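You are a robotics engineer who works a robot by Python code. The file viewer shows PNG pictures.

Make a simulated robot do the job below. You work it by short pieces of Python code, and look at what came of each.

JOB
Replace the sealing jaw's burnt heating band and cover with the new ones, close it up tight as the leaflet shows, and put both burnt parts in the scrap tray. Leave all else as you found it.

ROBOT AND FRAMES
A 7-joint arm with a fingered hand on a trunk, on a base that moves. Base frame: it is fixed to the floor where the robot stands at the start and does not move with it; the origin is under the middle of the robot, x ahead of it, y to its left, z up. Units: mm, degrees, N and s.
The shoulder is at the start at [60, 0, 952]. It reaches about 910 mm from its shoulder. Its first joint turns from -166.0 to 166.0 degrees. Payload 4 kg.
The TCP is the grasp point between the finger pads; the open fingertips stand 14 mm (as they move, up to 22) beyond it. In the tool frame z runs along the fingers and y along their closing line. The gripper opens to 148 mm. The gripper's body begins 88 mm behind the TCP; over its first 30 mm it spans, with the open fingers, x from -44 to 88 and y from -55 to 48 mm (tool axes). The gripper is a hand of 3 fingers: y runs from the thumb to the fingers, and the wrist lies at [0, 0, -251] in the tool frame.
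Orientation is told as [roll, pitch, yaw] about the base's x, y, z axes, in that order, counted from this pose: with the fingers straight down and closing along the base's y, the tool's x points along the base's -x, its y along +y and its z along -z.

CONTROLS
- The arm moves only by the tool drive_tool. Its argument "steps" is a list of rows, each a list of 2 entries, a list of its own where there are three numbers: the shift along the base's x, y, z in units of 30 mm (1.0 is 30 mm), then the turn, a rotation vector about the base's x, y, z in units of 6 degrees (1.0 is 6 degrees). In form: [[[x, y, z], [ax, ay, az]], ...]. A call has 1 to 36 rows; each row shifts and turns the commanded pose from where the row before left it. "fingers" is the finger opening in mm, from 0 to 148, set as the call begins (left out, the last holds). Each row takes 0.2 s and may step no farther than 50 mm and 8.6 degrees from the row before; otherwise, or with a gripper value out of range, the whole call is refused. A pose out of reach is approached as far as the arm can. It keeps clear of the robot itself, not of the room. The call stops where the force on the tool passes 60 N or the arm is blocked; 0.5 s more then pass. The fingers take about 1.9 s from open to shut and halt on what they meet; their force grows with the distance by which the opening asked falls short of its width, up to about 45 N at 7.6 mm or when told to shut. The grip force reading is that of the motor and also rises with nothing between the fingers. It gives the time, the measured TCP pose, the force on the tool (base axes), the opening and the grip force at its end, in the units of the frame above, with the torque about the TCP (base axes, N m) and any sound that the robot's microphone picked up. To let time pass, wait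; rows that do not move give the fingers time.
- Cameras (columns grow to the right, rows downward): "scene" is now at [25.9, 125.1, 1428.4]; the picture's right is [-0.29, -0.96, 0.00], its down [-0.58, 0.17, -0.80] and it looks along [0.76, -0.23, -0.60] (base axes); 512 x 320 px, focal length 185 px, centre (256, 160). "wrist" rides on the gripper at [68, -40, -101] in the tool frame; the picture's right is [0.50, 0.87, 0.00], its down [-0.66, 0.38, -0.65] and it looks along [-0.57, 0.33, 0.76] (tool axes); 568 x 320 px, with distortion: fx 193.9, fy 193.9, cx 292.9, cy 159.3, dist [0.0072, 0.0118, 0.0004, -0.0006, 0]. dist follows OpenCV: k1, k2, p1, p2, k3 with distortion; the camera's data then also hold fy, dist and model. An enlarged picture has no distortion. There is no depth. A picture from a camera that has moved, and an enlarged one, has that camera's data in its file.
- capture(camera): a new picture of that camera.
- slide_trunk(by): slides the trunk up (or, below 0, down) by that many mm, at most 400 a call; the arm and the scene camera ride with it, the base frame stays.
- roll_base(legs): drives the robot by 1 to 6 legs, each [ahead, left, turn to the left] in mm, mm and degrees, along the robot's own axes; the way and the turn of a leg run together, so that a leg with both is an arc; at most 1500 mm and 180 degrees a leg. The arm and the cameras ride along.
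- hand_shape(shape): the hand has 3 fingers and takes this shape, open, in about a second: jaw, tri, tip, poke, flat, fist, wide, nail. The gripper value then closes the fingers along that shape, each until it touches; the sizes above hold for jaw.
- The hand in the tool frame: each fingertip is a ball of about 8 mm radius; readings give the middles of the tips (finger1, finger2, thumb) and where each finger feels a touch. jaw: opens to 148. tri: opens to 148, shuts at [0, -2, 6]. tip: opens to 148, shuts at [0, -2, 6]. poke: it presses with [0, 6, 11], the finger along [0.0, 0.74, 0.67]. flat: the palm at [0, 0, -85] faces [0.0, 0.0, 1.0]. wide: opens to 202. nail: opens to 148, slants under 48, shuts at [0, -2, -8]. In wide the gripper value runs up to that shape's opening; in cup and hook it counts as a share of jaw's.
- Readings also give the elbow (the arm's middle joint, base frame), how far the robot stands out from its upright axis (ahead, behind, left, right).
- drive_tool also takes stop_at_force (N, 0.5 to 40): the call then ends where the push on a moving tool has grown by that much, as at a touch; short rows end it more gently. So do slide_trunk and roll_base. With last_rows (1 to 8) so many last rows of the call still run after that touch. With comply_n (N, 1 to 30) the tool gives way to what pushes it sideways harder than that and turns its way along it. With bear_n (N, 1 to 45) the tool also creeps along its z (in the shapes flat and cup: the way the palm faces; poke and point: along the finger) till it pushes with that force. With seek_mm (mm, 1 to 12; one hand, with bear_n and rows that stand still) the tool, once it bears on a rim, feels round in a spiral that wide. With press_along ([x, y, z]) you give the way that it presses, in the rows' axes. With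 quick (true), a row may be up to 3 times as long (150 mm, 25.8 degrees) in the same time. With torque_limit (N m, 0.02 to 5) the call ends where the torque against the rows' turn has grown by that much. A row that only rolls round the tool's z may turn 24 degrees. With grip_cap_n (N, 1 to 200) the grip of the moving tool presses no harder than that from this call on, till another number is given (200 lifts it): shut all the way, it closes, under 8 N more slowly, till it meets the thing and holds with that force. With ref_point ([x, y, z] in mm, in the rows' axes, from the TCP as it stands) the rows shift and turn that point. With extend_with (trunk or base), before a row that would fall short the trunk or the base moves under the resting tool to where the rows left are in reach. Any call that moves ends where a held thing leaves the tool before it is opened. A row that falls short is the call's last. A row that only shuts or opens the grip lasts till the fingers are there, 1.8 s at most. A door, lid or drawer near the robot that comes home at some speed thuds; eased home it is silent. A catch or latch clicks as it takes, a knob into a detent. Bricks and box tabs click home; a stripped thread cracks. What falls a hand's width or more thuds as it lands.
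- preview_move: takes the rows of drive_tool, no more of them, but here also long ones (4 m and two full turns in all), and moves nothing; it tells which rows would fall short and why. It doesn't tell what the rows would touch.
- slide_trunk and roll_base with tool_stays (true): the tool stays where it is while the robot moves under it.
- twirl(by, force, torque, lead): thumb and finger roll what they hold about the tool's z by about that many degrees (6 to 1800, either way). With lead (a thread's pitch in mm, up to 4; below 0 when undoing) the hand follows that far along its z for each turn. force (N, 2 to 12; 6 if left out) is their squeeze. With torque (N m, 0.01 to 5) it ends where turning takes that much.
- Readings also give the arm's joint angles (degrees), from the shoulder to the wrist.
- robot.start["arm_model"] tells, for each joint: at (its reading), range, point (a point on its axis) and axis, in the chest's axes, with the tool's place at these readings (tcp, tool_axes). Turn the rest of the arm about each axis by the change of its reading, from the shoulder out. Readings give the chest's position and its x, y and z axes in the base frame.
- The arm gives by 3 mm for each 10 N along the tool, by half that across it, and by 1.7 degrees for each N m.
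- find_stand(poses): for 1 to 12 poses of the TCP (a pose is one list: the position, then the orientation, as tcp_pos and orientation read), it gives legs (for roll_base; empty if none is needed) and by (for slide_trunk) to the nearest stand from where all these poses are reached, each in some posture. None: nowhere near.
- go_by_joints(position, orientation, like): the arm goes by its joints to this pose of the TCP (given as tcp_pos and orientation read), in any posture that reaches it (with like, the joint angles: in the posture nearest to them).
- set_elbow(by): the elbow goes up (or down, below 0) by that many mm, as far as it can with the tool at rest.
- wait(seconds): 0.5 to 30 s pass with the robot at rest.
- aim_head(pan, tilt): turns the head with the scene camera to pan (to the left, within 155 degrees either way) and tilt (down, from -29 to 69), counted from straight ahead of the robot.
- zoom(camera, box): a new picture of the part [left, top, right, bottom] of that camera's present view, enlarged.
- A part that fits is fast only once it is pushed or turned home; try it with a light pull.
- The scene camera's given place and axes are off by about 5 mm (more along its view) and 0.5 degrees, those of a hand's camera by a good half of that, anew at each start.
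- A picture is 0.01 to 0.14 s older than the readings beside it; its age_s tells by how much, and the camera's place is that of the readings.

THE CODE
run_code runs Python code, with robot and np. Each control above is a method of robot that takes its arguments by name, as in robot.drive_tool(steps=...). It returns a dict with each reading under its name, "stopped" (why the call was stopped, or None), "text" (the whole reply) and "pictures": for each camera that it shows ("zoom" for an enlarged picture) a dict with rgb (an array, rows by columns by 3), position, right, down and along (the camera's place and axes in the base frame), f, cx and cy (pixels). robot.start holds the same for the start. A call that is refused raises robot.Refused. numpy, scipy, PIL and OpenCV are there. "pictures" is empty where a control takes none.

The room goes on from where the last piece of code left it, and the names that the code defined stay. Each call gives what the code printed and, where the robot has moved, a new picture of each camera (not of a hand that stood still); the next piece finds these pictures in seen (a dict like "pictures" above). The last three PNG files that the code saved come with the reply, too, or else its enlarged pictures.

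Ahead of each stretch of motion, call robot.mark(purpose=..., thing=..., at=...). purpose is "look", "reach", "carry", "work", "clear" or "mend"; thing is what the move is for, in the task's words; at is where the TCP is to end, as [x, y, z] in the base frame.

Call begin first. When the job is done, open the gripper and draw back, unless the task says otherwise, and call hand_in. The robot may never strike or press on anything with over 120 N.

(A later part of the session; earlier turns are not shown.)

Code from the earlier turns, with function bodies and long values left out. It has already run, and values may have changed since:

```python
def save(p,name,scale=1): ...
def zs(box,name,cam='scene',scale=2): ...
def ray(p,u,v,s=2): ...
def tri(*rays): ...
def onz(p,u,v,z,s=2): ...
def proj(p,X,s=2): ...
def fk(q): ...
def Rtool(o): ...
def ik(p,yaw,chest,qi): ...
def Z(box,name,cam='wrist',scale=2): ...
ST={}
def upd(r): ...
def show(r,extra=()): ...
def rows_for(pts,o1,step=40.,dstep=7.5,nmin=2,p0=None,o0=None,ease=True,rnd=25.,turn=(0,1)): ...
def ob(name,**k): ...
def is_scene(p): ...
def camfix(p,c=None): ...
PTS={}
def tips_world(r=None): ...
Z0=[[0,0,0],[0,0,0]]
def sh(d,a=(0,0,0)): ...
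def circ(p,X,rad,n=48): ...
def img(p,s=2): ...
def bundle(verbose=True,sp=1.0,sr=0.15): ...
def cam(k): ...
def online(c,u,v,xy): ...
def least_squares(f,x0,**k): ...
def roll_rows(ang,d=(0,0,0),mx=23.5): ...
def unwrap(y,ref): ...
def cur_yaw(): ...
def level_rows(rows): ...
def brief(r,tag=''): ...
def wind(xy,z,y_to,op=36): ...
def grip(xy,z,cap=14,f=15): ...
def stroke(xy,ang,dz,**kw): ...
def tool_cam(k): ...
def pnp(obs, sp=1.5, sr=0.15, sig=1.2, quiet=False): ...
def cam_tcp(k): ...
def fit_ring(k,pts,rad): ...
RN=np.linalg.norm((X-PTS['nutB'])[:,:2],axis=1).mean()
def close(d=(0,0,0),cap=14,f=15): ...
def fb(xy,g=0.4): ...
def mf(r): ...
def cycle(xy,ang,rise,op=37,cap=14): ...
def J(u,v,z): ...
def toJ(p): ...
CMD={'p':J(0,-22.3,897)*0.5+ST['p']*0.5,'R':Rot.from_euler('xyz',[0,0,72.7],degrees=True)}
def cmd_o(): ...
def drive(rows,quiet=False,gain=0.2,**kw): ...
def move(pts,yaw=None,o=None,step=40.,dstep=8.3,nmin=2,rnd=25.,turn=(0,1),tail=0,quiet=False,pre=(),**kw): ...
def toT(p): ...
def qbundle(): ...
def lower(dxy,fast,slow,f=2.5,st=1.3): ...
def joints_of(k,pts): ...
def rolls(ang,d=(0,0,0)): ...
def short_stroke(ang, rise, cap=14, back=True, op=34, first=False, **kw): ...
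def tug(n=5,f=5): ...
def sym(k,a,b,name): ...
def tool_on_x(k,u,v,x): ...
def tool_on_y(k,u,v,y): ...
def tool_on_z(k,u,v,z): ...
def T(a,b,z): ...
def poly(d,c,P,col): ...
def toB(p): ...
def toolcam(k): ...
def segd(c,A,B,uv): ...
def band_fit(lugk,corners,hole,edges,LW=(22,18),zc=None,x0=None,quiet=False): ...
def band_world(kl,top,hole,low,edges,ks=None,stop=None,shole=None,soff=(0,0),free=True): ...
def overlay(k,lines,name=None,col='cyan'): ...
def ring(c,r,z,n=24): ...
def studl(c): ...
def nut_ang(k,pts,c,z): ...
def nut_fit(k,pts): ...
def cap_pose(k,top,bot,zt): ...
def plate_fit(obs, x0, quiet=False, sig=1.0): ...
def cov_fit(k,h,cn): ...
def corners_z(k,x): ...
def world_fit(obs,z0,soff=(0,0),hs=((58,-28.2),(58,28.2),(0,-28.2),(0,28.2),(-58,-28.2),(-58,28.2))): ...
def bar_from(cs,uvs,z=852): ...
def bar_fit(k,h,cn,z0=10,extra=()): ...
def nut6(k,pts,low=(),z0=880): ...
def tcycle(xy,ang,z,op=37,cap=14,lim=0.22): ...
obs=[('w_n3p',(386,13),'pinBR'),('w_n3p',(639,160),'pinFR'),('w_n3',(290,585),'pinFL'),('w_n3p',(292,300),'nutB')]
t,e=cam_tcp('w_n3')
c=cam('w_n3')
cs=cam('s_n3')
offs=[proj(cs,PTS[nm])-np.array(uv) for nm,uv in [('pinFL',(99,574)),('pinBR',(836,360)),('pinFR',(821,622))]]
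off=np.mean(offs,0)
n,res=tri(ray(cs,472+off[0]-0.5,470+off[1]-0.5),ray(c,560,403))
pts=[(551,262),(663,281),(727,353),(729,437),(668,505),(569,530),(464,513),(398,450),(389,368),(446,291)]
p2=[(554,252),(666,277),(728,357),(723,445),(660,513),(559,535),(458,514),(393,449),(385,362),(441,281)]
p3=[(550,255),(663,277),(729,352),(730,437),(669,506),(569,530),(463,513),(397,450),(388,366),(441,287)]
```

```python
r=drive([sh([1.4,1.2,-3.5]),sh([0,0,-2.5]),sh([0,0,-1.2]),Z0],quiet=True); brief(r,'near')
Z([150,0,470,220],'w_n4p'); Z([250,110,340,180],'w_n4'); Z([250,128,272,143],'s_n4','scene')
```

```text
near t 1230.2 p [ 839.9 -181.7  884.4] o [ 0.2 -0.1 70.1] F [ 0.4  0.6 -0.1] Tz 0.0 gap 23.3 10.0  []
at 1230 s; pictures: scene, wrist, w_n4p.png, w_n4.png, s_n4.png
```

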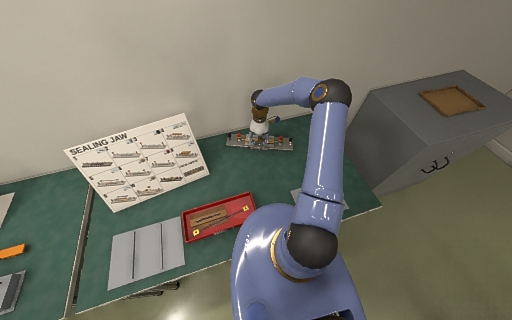

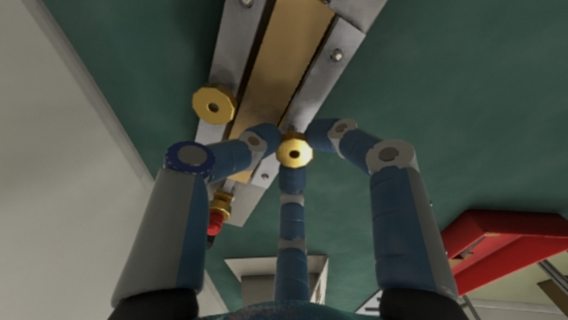

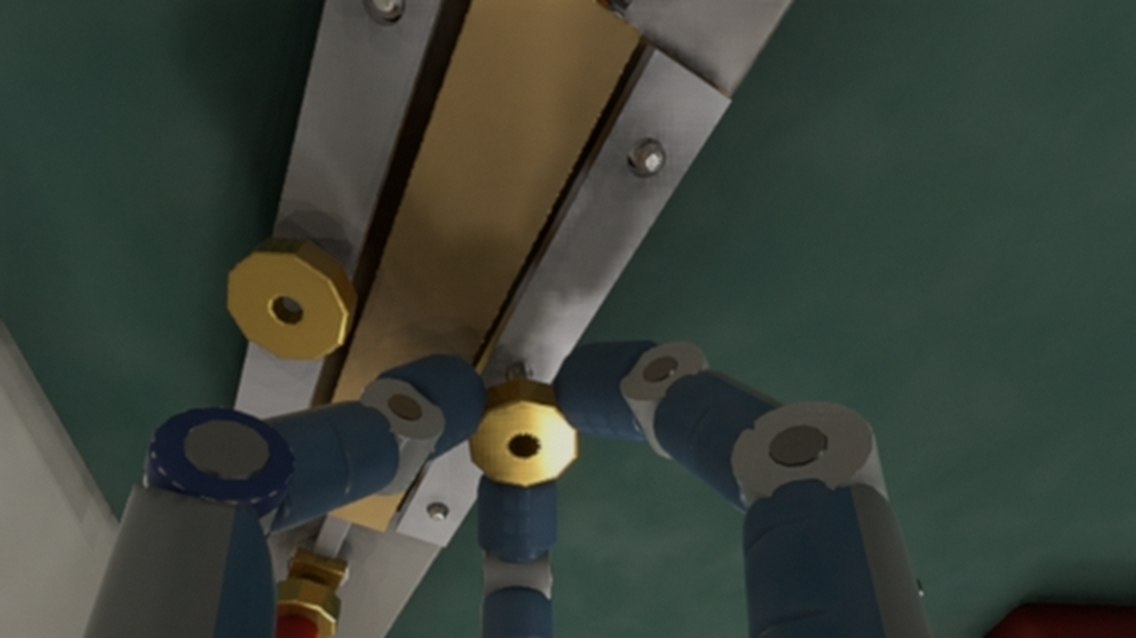

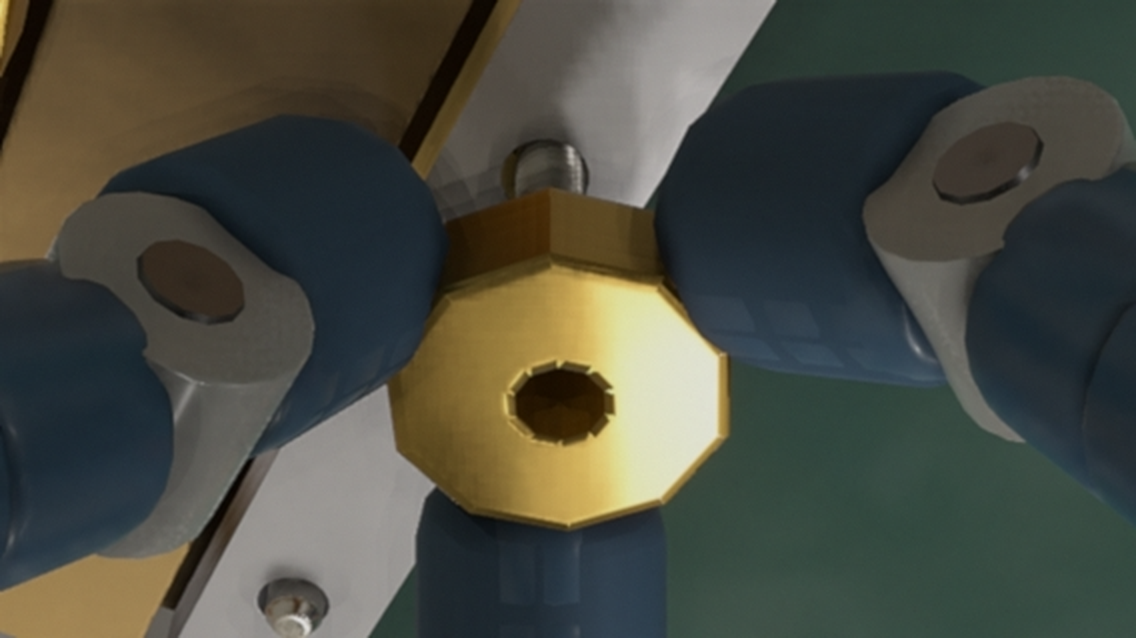

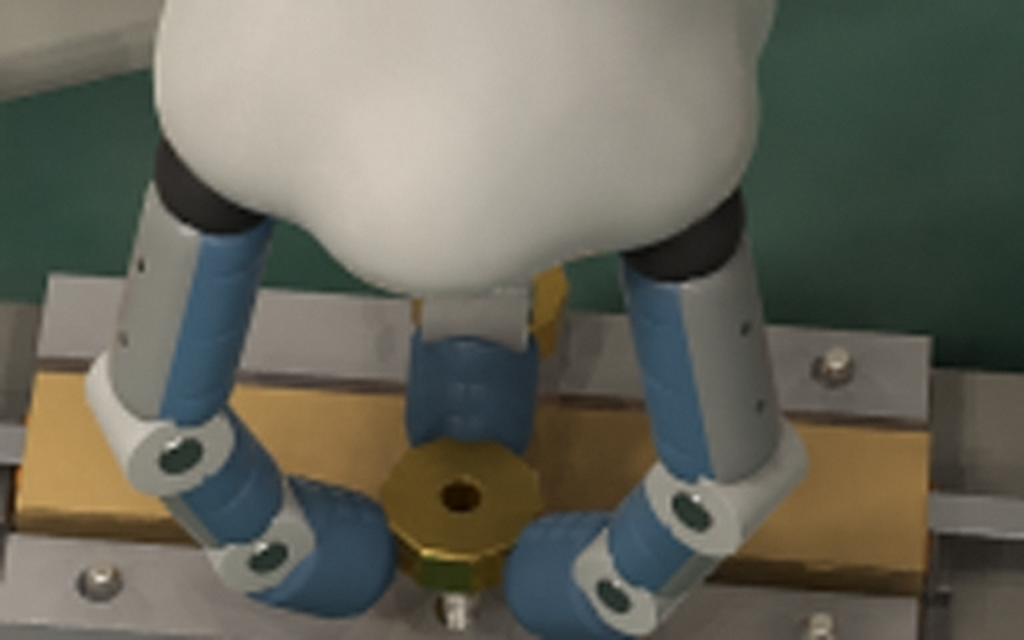

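```python
obs=[('w_n4p',(384,10),'pinBR'),('w_n4p',(652,162),'pinFR'),('w_n4',(293,626),'pinFL'),('w_n4p',(287,310),'nutB')]
pnp(obs); t,e=cam_tcp('w_n4'); c=cam('w_n4'); cs=cam('s_n4')
n,res=tri(ray(cs,461+off[0]-0.5,496+off[1]-0.5),ray(c,560,403)); print('nut top',n,res,n-t)
print('nut axis at bar',proj(c,np.r_[n[:2],855]),'stud',proj(c,[837.8,-182.3,855]))
d=np.array([837.8,-182.3])-n[:2]; print(d)
d=np.clip(d,-0.7,0.7)
r=lower(d,0.8,11,f=2.5); brief(r,'set')
Z([250,110,340,180],'w_n5'); Z([250,128,272,143],'s_n5','scene')
```

```text
pose fix [-0.03  1.02  2.51] [-0.12 -0.04  0.13] res [-1.26 -4.55 -2.2   4.17  0.88 -0.52  2.05  2.63]
nut top [ 837.35 -182.1   884.82] [0.2, 0.2] [-1.53  0.29 -2.04]
nut axis at bar [555.65 183.88] stud [550.86 181.1 ]
[ 0.45 -0.2 ]
time=1233.0 | tcp_pos=[841.6, -182.9, 875.1] | orientation=[0.2, -0.1, 70.1] | contact_force=[0.1, 0.9, 1.5] | wrist_torque=[0.0, -0.01, -0.02] | finger_gap=20.3 | finger_force=11.9 | fingertips=[[13.6, 7.9, 3.9], [-11.9, 7.3, 4.1], [-1.7, -13.1, 3.4]] | stopped=stopped in row 11: the force on the tool changed by as much as was asked; the commanded pose now lies on the row's line, as far along as the tool got
    touch: [[12.7, 6.0, 3.8], [-10.2, 5.8, 4.1], [-0.8, -11.6, 3.7]]
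    joint angles: [27.5, 59.6, 42.3, 87.0, -47.0, 52.3, -129.4]
    joints allow a turn about the tool's z of: [360.0, -50.0]
    stopped in row 11: the force on the tool changed by as much as was asked; the commanded pose now lies on the row's line, as far along as the tool got
    cmd [ 841.6 -182.9  875.1] [ 0.06 -0.04 70.03]
set t 1233.0 p [ 841.6 -182.9  875.1] o [ 0.2 -0.1 70.1] F [0.1 0.9 1.5] Tz -0.02 gap 20.3 11.9 stopped in row 11: the force on the tool changed by as much as was asked; the commanded pose now lies on the row's line, as far along as the tool got []
at 1233 s; pictures: scene, wrist, w_n5.png, s_n5.png
```

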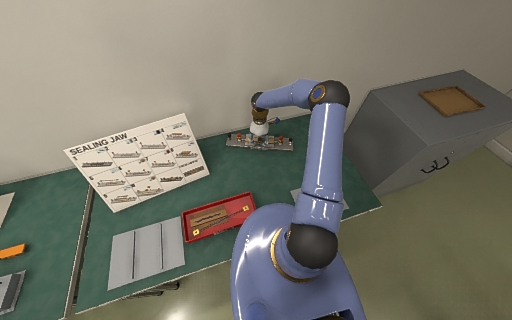

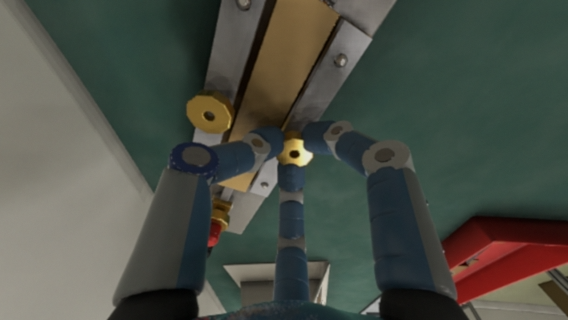

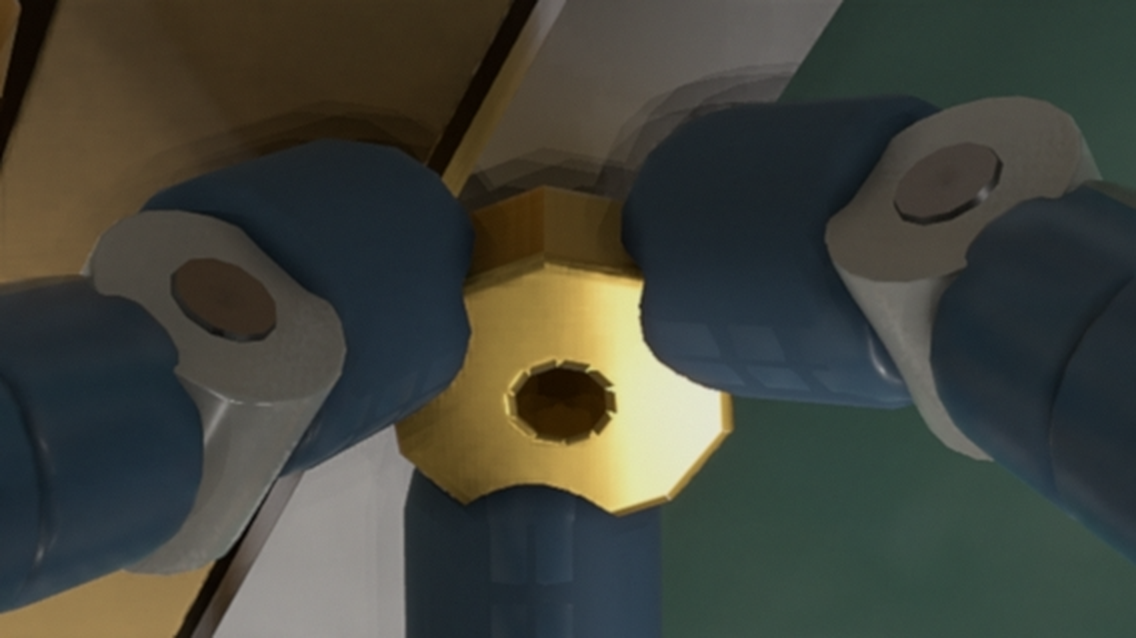

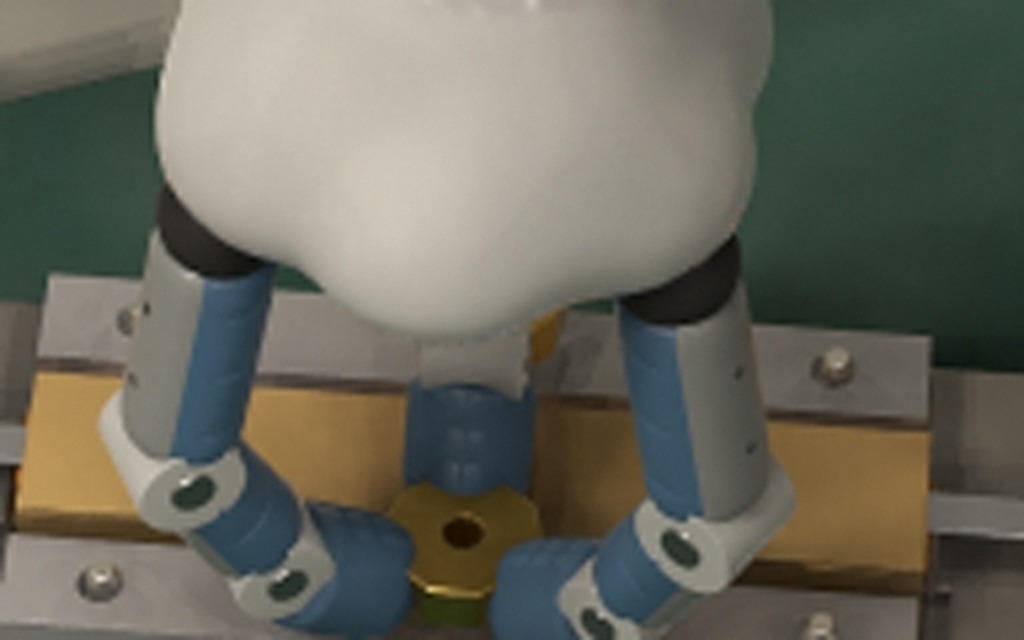

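```python
xyF=np.array([839.2,-182.5])
robot.mark(purpose='work',thing='front clamp nut',at=[839.2,-182.5,872.5])
r=drive(roll_rows(-330,[-1.6,0.3,-0.6])+[Z0,Z0],quiet=True,gain=0.1,torque_limit=0.22); brief(r,'turn'); print(r['fingertips'],CMD['p'],cmd_o())
Z([250,110,340,180],'w_n6'); Z([250,128,272,143],'s_n6','scene')
```

```text
turn t 1236.7 p [ 840.7 -181.9  877.2] o [ 0.2  0.  99.9] F [-0.53  1.61 -5.69] Tz -0.01 gap 20.0 14.6  []
[[14.5, 6.8, 4.0], [-11.9, 7.3, 4.1], [-1.7, -13.1, 3.4]] [ 840.  -182.6  874.5] [   0.06   -0.04 -259.97]
at 1237 s; pictures: scene, wrist, w_n6.png, s_n6.png
```

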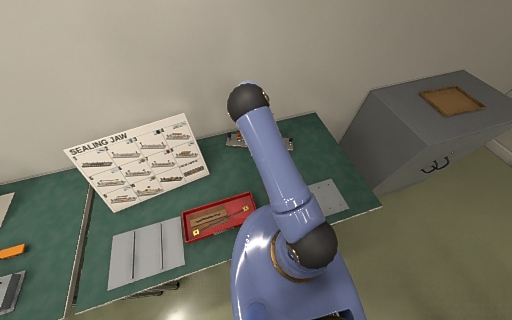

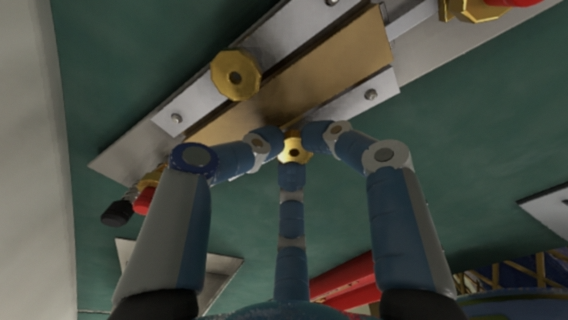

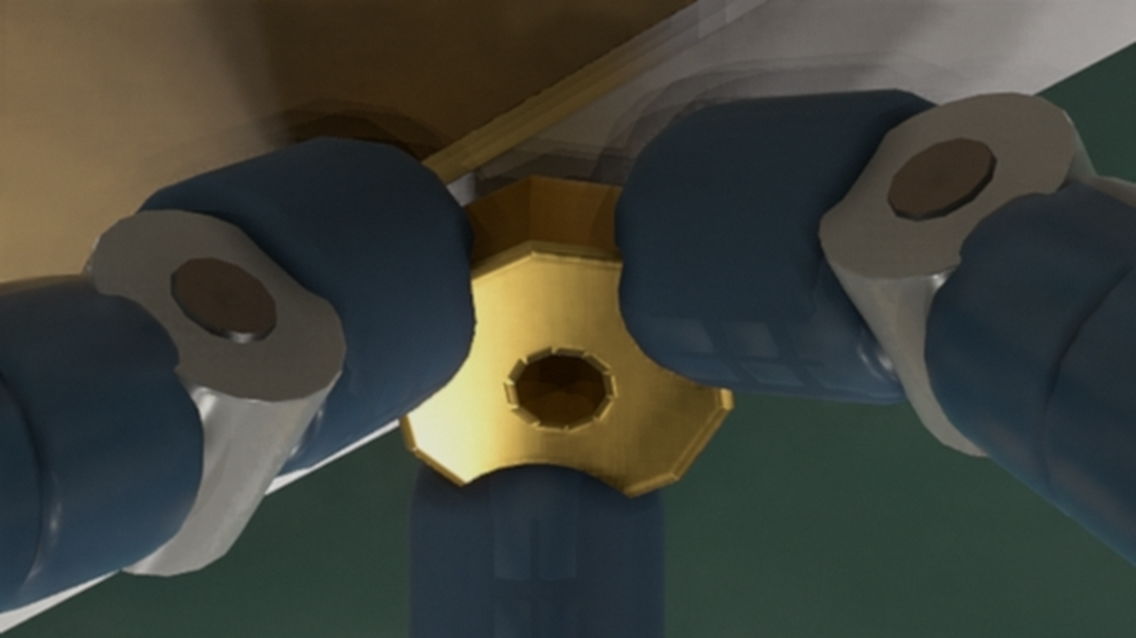

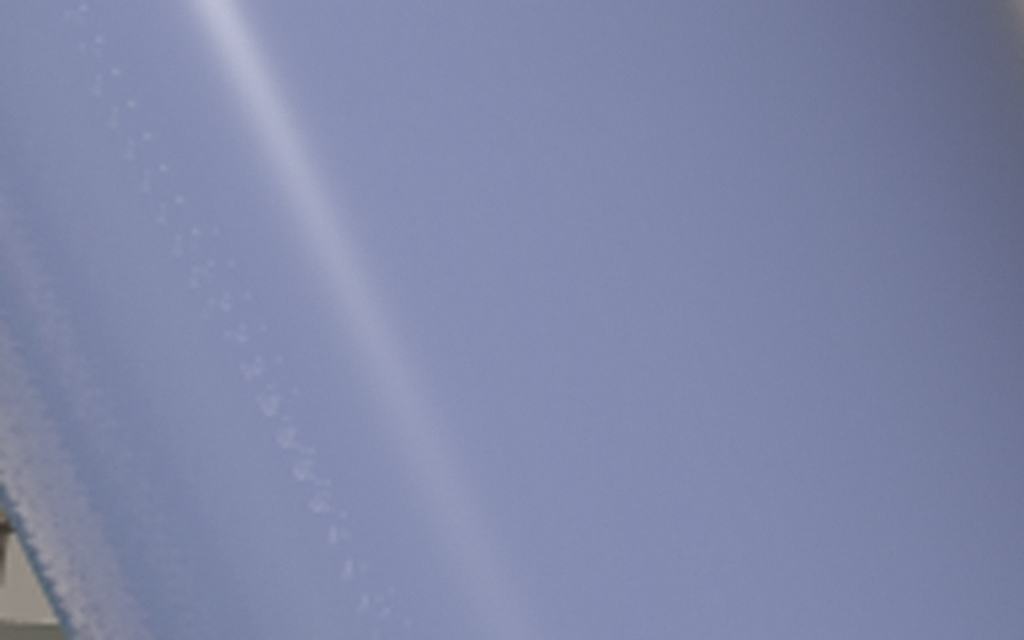

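```python
r=tcycle(xyF,-330,874.8); print(r['fingertips'],CMD['p'])
Z([250,110,340,180],'w_n7')
if not r['stopped']:
    r=tcycle(xyF,-330,873.9); print(r['fingertips'],CMD['p'])
    Z([250,110,340,180],'w_n8')
```

```text
grip t 1243.8 p [ 839.4 -181.2  877.4] o [ 0.   0.1 70.1] F [0.04 0.4  0.18] Tz 0.0 gap 23.0 9.8  []
turn t 1247.5 p [ 837.7 -183.   875.8] o [ 0.  -0.2 99.6] F [-3.23  0.08 -0.51] Tz -0.01 gap 22.7 14.0  []
[[14.9, 9.1, 5.1], [-15.2, 8.2, 4.9], [0.4, -18.0, 4.9]] [ 839.44 -182.49  874.61]
grip t 1253.9 p [ 839.3 -183.4  874.9] o [ 0.   0.1 70.1] F [ 1.22 -0.19  0.11] Tz -0.04 gap 21.3 13.6  []
turn t 1257.8 p [ 839.7 -182.7  875.1] o [ 0.   0.  99.8] F [ 2.82 -0.95  0.15] Tz 0.01 gap 21.5 13.9  []
[[14.6, 10.4, 5.3], [-15.2, 9.7, 6.0], [0.2, -16.1, 4.9]] [ 839.67 -182.46  873.46]
at 1258 s; pictures: scene, wrist, w_n7.png, w_n8.png
```

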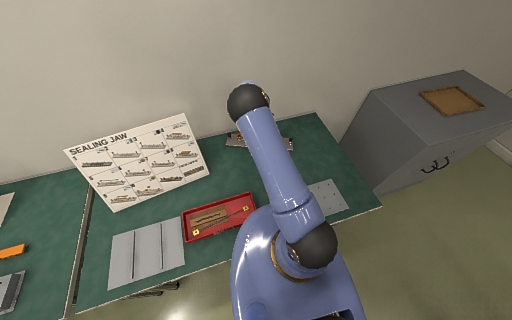

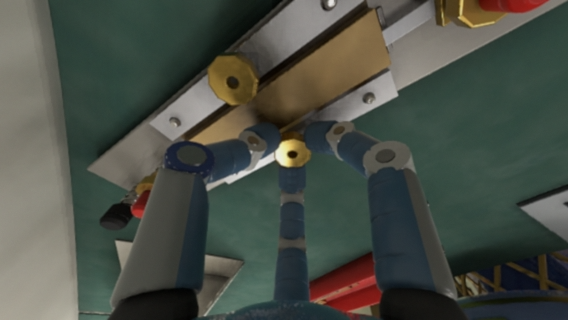

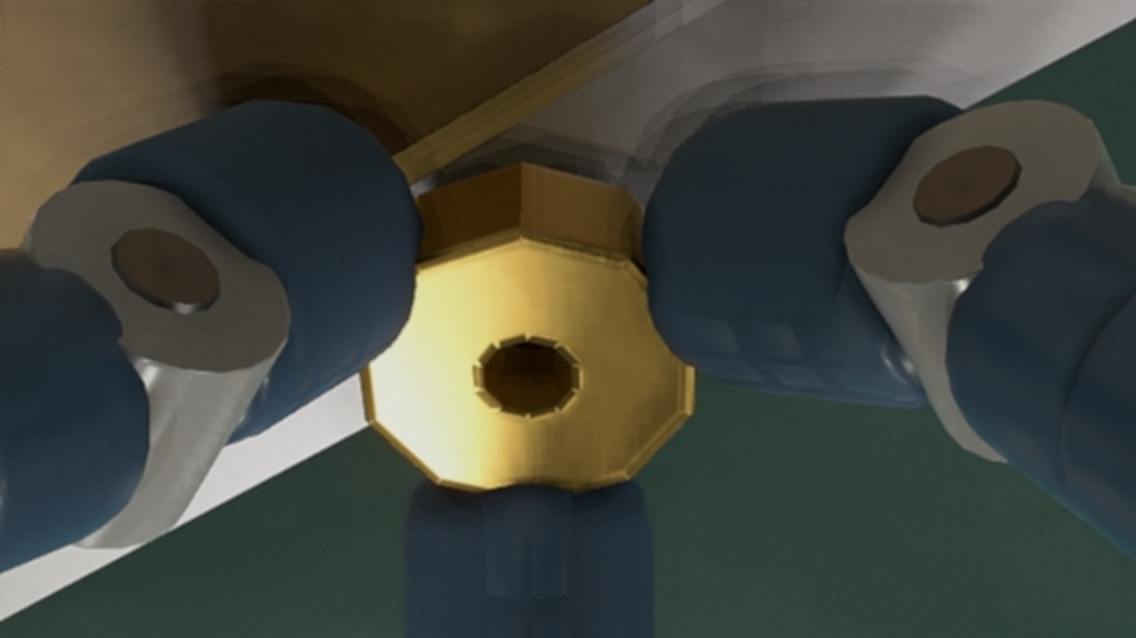

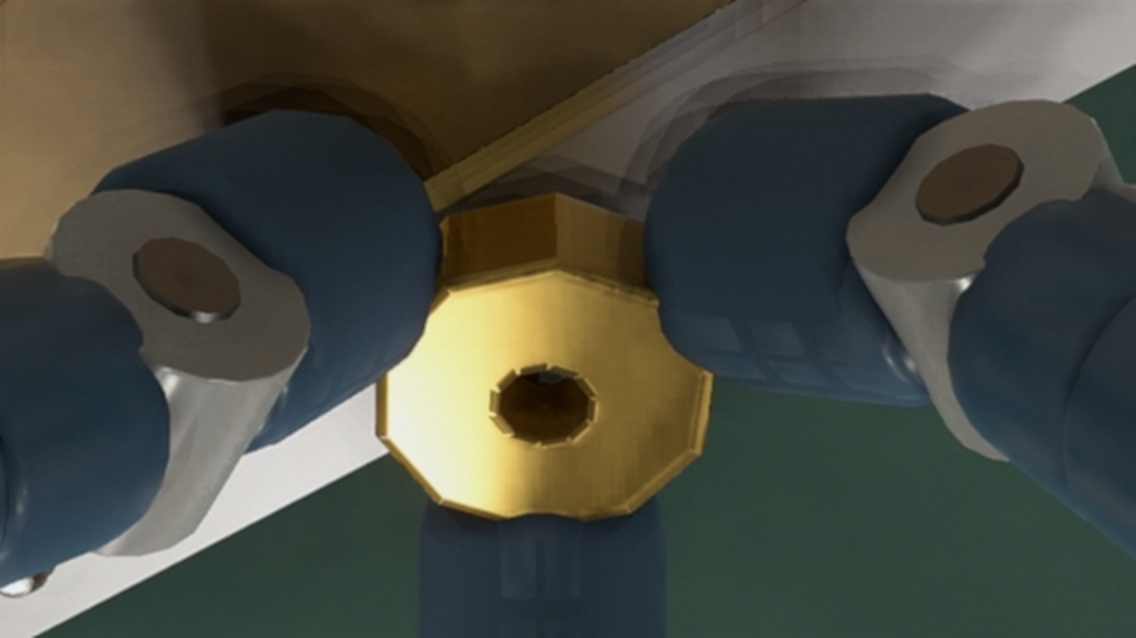

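```python
r=tcycle(xyF,-330,873.0); print(r['fingertips'],CMD['p'])
Z([150,0,470,220],'w_n9p'); Z([250,110,340,180],'w_n9')
```

```text
grip t 1265.1 p [ 838.9 -182.2  875.1] o [ 0.2  0.1 70.1] F [-0.54  1.1  -0.14] Tz 0.02 gap 27.2 14.3  []
turn t 1268.7 p [ 839.8 -182.4  874. ] o [ 0.2 -0.3 99.9] F [-1.41  0.21  0.12] Tz 0.01 gap 28.5 14.3  []
[[15.3, 7.8, 4.3], [-14.5, 8.4, 4.0], [0.1, -17.4, 3.0]] [ 839.54 -182.26  872.81]
at 1269 s; pictures: scene, wrist, w_n9p.png, w_n9.png
```

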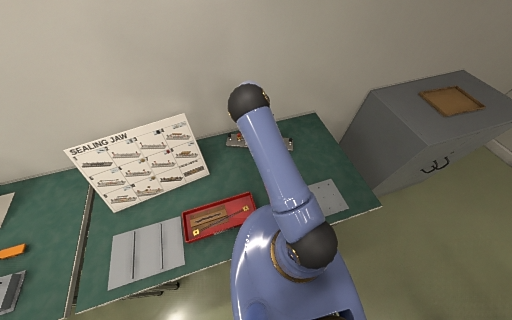

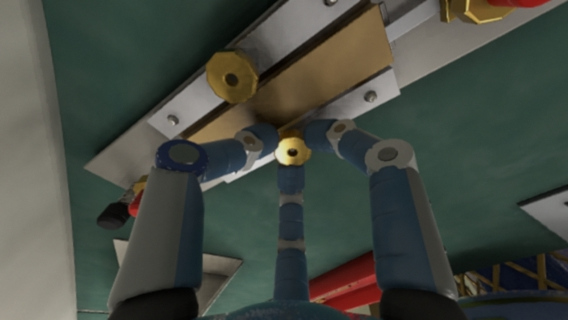

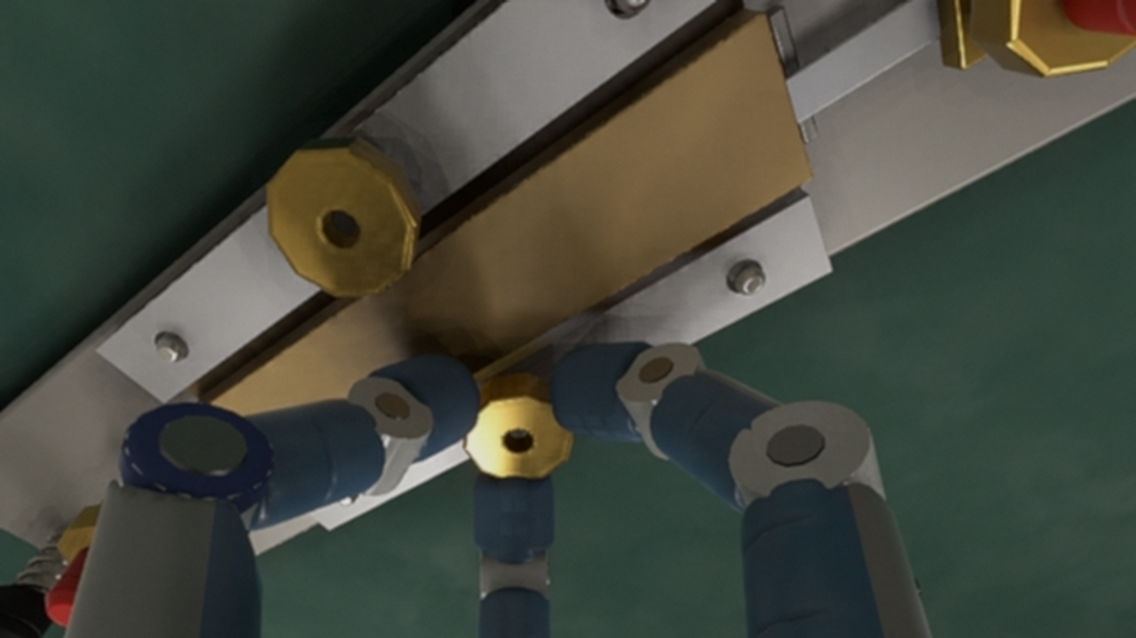

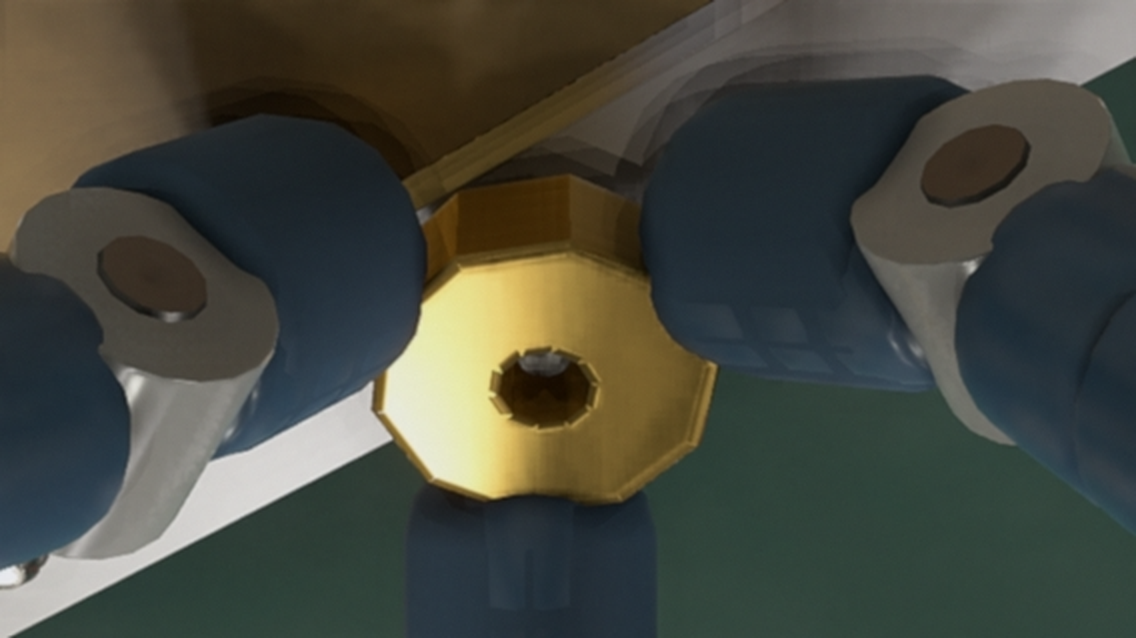

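```python
e=fb(xyF,0.3)
r=drive([Z0]*2+roll_rows(330,e+[0,0,-0.3]),fingers=37,quiet=True,gain=0.1); brief(r,'back')
dz=np.clip(872.6-ST['p'][2],-1.4,0)
r=close(fb(xyF,0.3)+[0,0,dz],cap=16); F=mf(r); brief(r,'grip'); print(r['fingertips'],CMD['p'])
Z([250,110,340,180],'w_n10')
rows=[sh([F[0]*0.15/22,F[1]*0.15/22,-0.02],[0,0,-15])]*22+[Z0,Z0]
r=drive(rows,quiet=True,gain=0.1,torque_limit=0.14); brief(r,'turn'); print(r['wrist_torque'],r['fingertips'],CMD['p'],cmd_o())
Z([250,110,340,180],'w_n11')
```

```text
back t 1274.2 p [ 840.2 -183.5  872.8] o [ 0.  -0.1 70. ] F [ 0.8 -0.7  2.9] Tz -0.03 gap 38.1 0.0  []
grip t 1275.9 p [ 838.1 -183.1  872.5] o [ 0.1 -0.1 70. ] F [-1.49 -0.66  0.64] Tz -0.05 gap 25.5 11.3  []
[[15.5, 9.0, 4.6], [-14.8, 9.6, 4.5], [-0.4, -18.2, 4.4]] [ 838.87 -182.21  872.35]
turn t 1280.4 p [ 839.8 -182.4  871.7] o [  0.1  -0.4 168.3] F [ 1.7 -1.9  1.6] Tz 0.17 gap 22.9 15.8 stopped in row 18: the torque grew by the amount asked; the commanded pose is now the measured one []
[-0.01, 0.05, 0.17] [[15.1, 3.1, 3.9], [-13.9, 9.9, 3.8], [0.4, -15.1, 4.1]] [ 839.8 -182.4  871.7] [   0.08   -0.01 -191.7 ]
at 1280 s; pictures: scene, wrist, w_n10.png, w_n11.png
```

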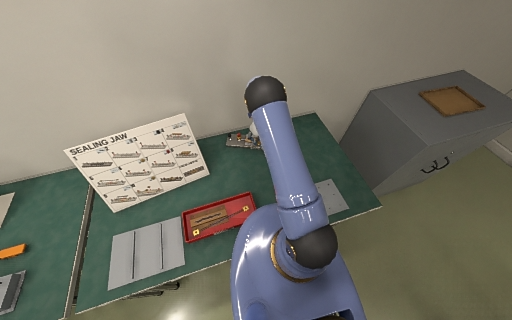

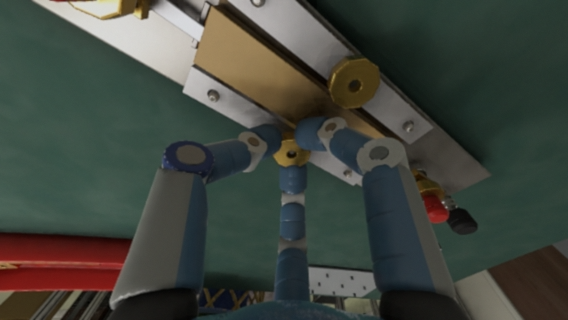

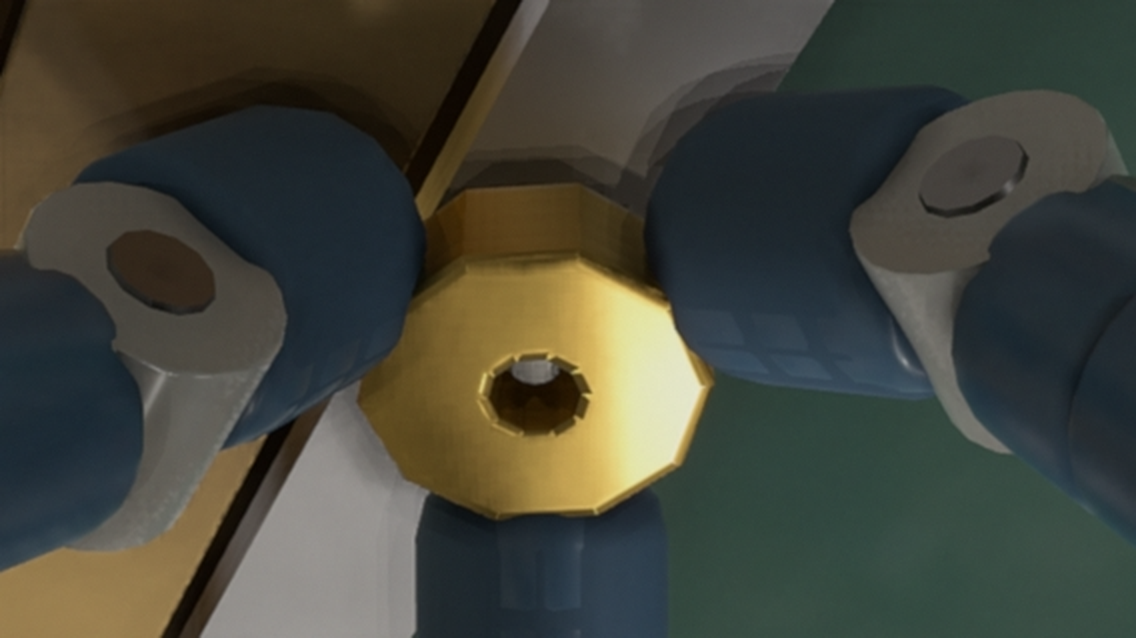

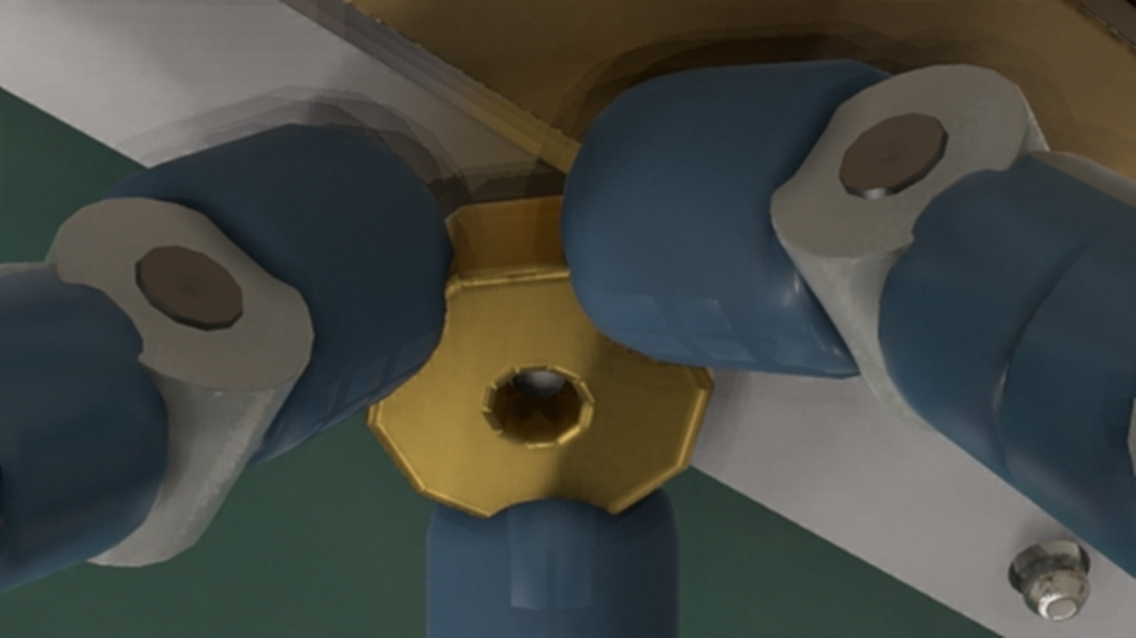

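```python
def tch(r): return [l for l in r['text'].split('\n') if l.startswith('touch')]
r=drive([sh([0,0,0.3],[0,0,8]),sh([0,0,0],[0,0,16]),sh([0,0,0],[0,0,8])],fingers=33,quiet=True,gain=0); brief(r,'open'); print(r['fingertips'],tch(r))
r=drive([sh(fb(xyF,0.4)),sh([0,0,-0.4]),sh([0,0,-0.4]),Z0,Z0],fingers=10,grip_cap_n=28,quiet=True,gain=0); brief(r,'grip'); print(r['fingertips'],tch(r),CMD['p'])
Z([250,110,340,180],'w_n12')
```

```text
open t 1281.5 p [ 839.5 -182.5  875.1] o [  -0.2   -0.3 -159.6] F [-0.8  0.   0.1] Tz 0.02 gap 33.8 0.1  []
[[19.1, 6.4, 4.3], [-19.6, 11.9, 4.3], [0.1, -19.9, 4.4]] []
grip t 1283.0 p [ 838.6 -182.6  874.7] o [  -0.2   -0.4 -159.8] F [-1.14  0.31 -0.53] Tz -0.01 gap 23.3 26.0  []
[[15.1, 9.4, 4.9], [-15.7, 8.0, 5.0], [-0.5, -16.3, 5.0]] ['touch: [[10.7, 6.6, 5.3], [-10.8, 7.5, 5.2], [1.5, -10.7, 3.9]]'] [ 839.68 -182.4   871.2 ]
at 1283 s; pictures: scene, wrist, w_n12.png
```

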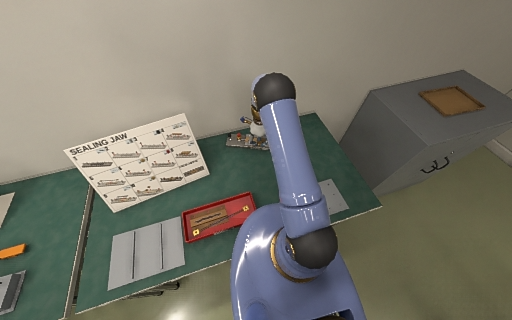

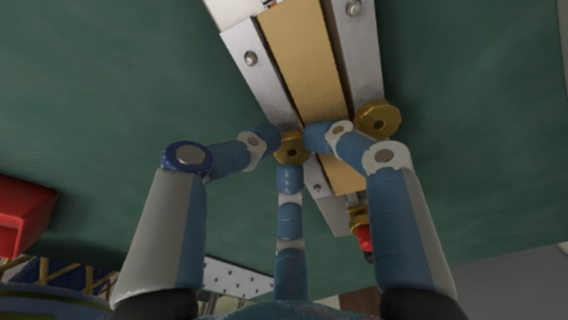

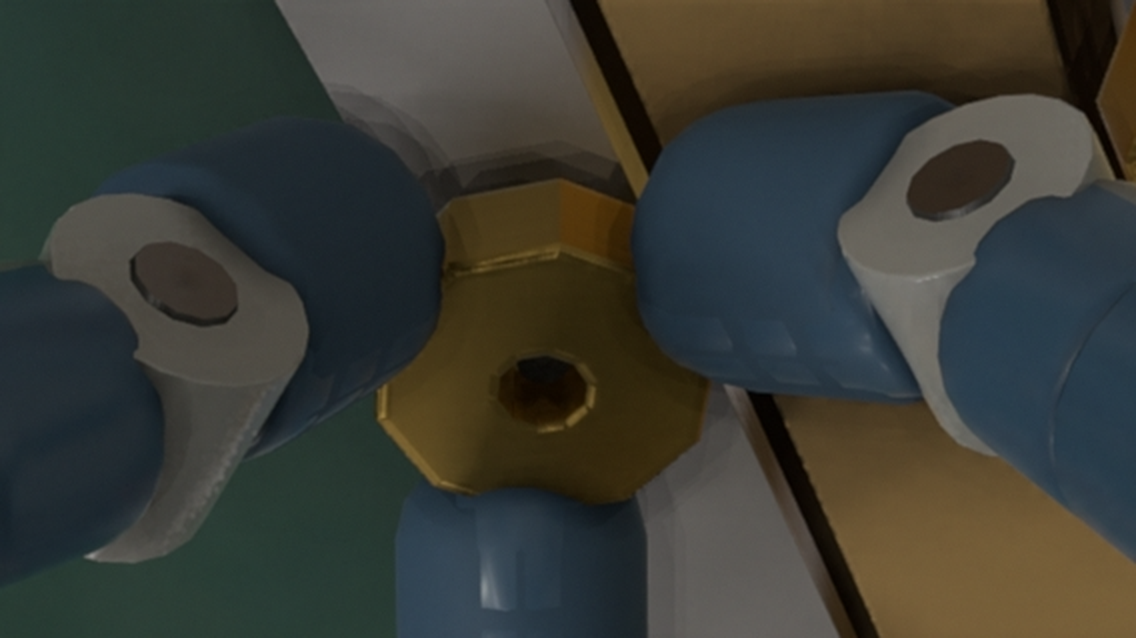

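```python
r=drive([Z0,sh([0.3,0,-1.5]),sh([0,0,-1.1])],fingers=29,quiet=True,gain=0); brief(r,'open'); print(r['fingertips'],tch(r))
dz=np.clip(871.7-ST['p'][2],-1.0,0)
r=drive([sh([0,0,dz/2]),sh([0,0,dz/2]),Z0,Z0,Z0],fingers=10,grip_cap_n=28,quiet=True,gain=0); brief(r,'grip'); print(r['fingertips'],tch(r),CMD['p'])
Z([250,110,340,180],'w_n13')
```

```text
open t 1284.4 p [ 839.  -181.1  872.5] o [  -0.2   -0.4 -159.8] F [-1.5  0.2  0.7] Tz 0.0 gap 29.6 0.1  []
[[16.7, 9.7, 4.6], [-19.2, 8.3, 4.4], [-0.1, -19.7, 4.2]] ['touch: [-, [-11.3, 8.1, 5.0], [1.0, -12.3, 4.0]]']
grip t 1285.9 p [ 838.6 -181.5  872.6] o [  -0.3   -0.4 -159.8] F [-2.89  1.24  3.19] Tz 0.03 gap 18.0 27.4  []
[[11.5, 8.1, 3.8], [-14.3, 6.7, 2.5], [0.3, -12.0, 4.7]] ['touch: [[10.5, 6.4, 4.3], [-11.1, 5.8, 3.1], [0.1, -10.7, 5.7]]'] [ 839.98 -182.4   867.8 ]
at 1286 s; pictures: scene, wrist, w_n13.png
```

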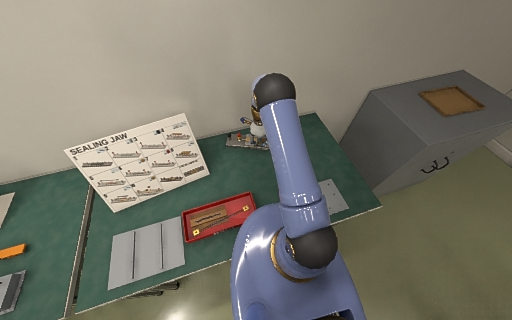

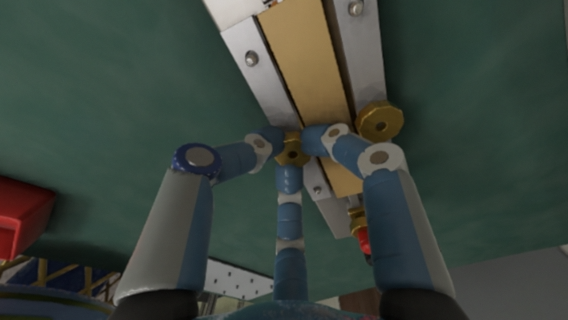

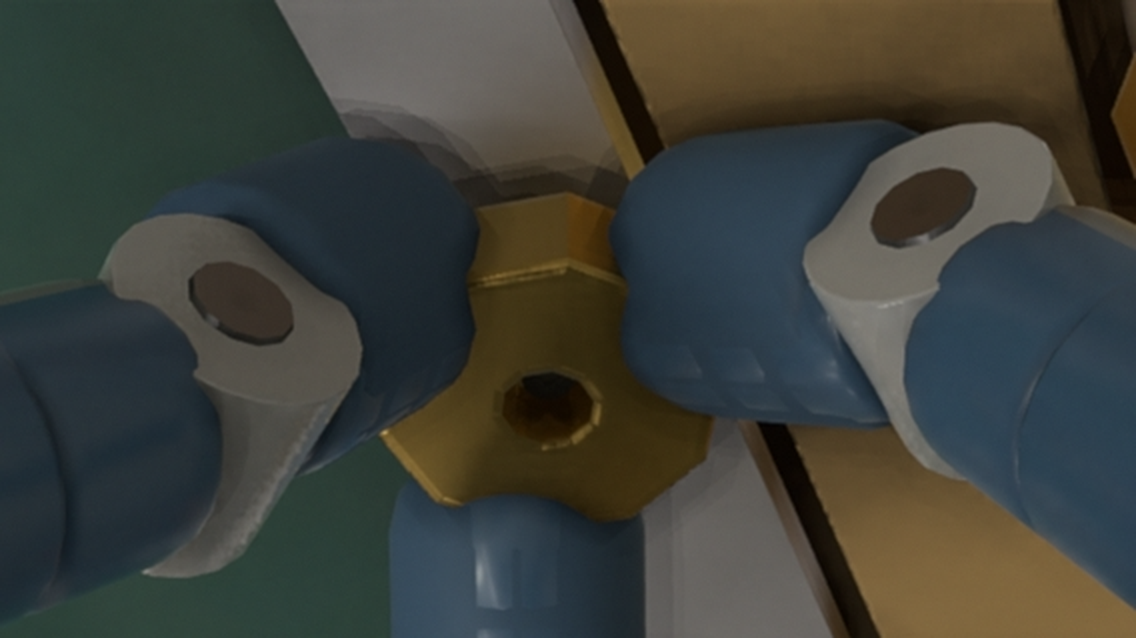

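```python
def azs(r): 
    f=np.array(r['fingertips']); return np.degrees(np.arctan2(f[:,1],f[:,0])).round(0)
a0=azs(r); T0=0
r=drive([sh([0,0,0],[0,0,-4])]*3+[Z0,Z0],quiet=True,gain=0,torque_limit=0.3); brief(r,'turn'); print(azs(r)-a0,r['fingertips'])
Z([250,110,340,180],'w_n14')
```

```text
turn t 1287.0 p [ 834.8 -182.   872.2] o [  -0.3   -0.4 -171.5] F [-8.95  1.34  4.49] Tz 0.21 gap 17.9 28.2  []
[-18.  -3.  -1.] [[17.2, 5.2, 5.2], [-9.8, 5.2, 0.4], [0.0, -11.4, 4.1]]
at 1287 s; pictures: scene, wrist, w_n14.png
```

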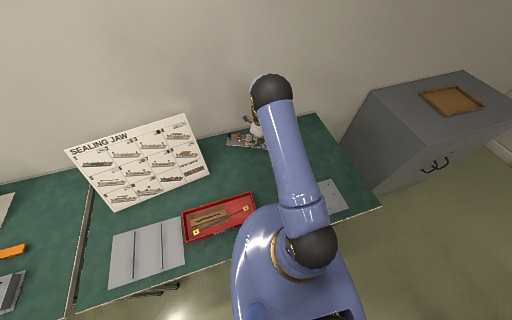

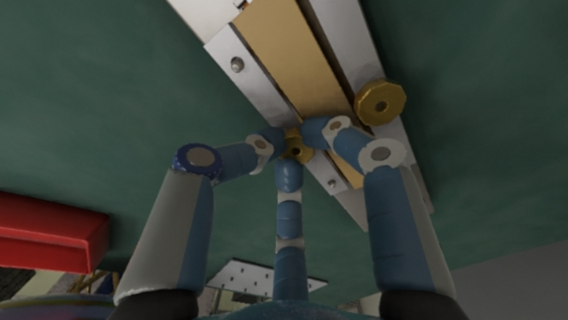

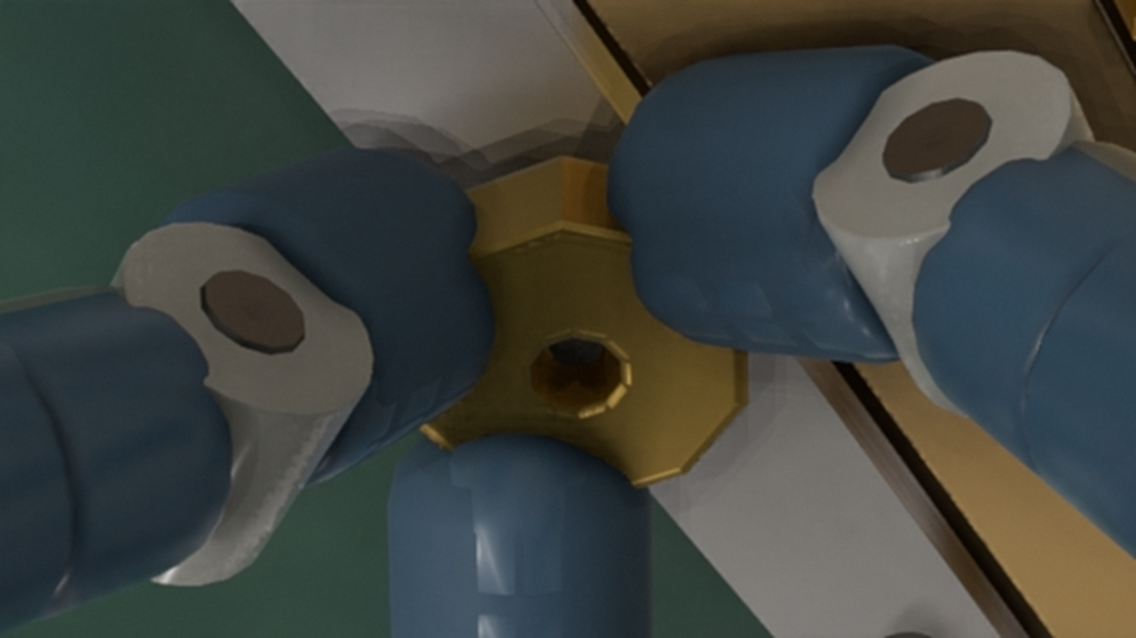

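```python
robot.mark(purpose='mend',thing='front clamp nut',at=[839,-182,870.3])
r=drive([Z0,sh([0,0,0.6],[0,0,7]),sh([0,0,0],[0,0,10]),sh([0,0,0],[0,0,5])],fingers=37,quiet=True,gain=0); brief(r,'open'); print(r['fingertips'],tch(r),CMD['p'])
Z([150,0,470,220],'w_n15p'); Z([250,110,340,180],'w_n15')
```

```text
open t 1290.1 p [ 839.5 -181.3  873.2] o [   0.    -0.1 -149.7] F [2.  0.4 5.1] Tz -0.04 gap 39.4 0.0  []
[[23.4, 14.3, 5.1], [-23.1, 13.3, 5.8], [0.1, -26.6, 5.0]] [] [ 839.98 -182.4   868.4 ]
at 1291 s; pictures: scene, wrist, w_n15p.png, w_n15.png
```

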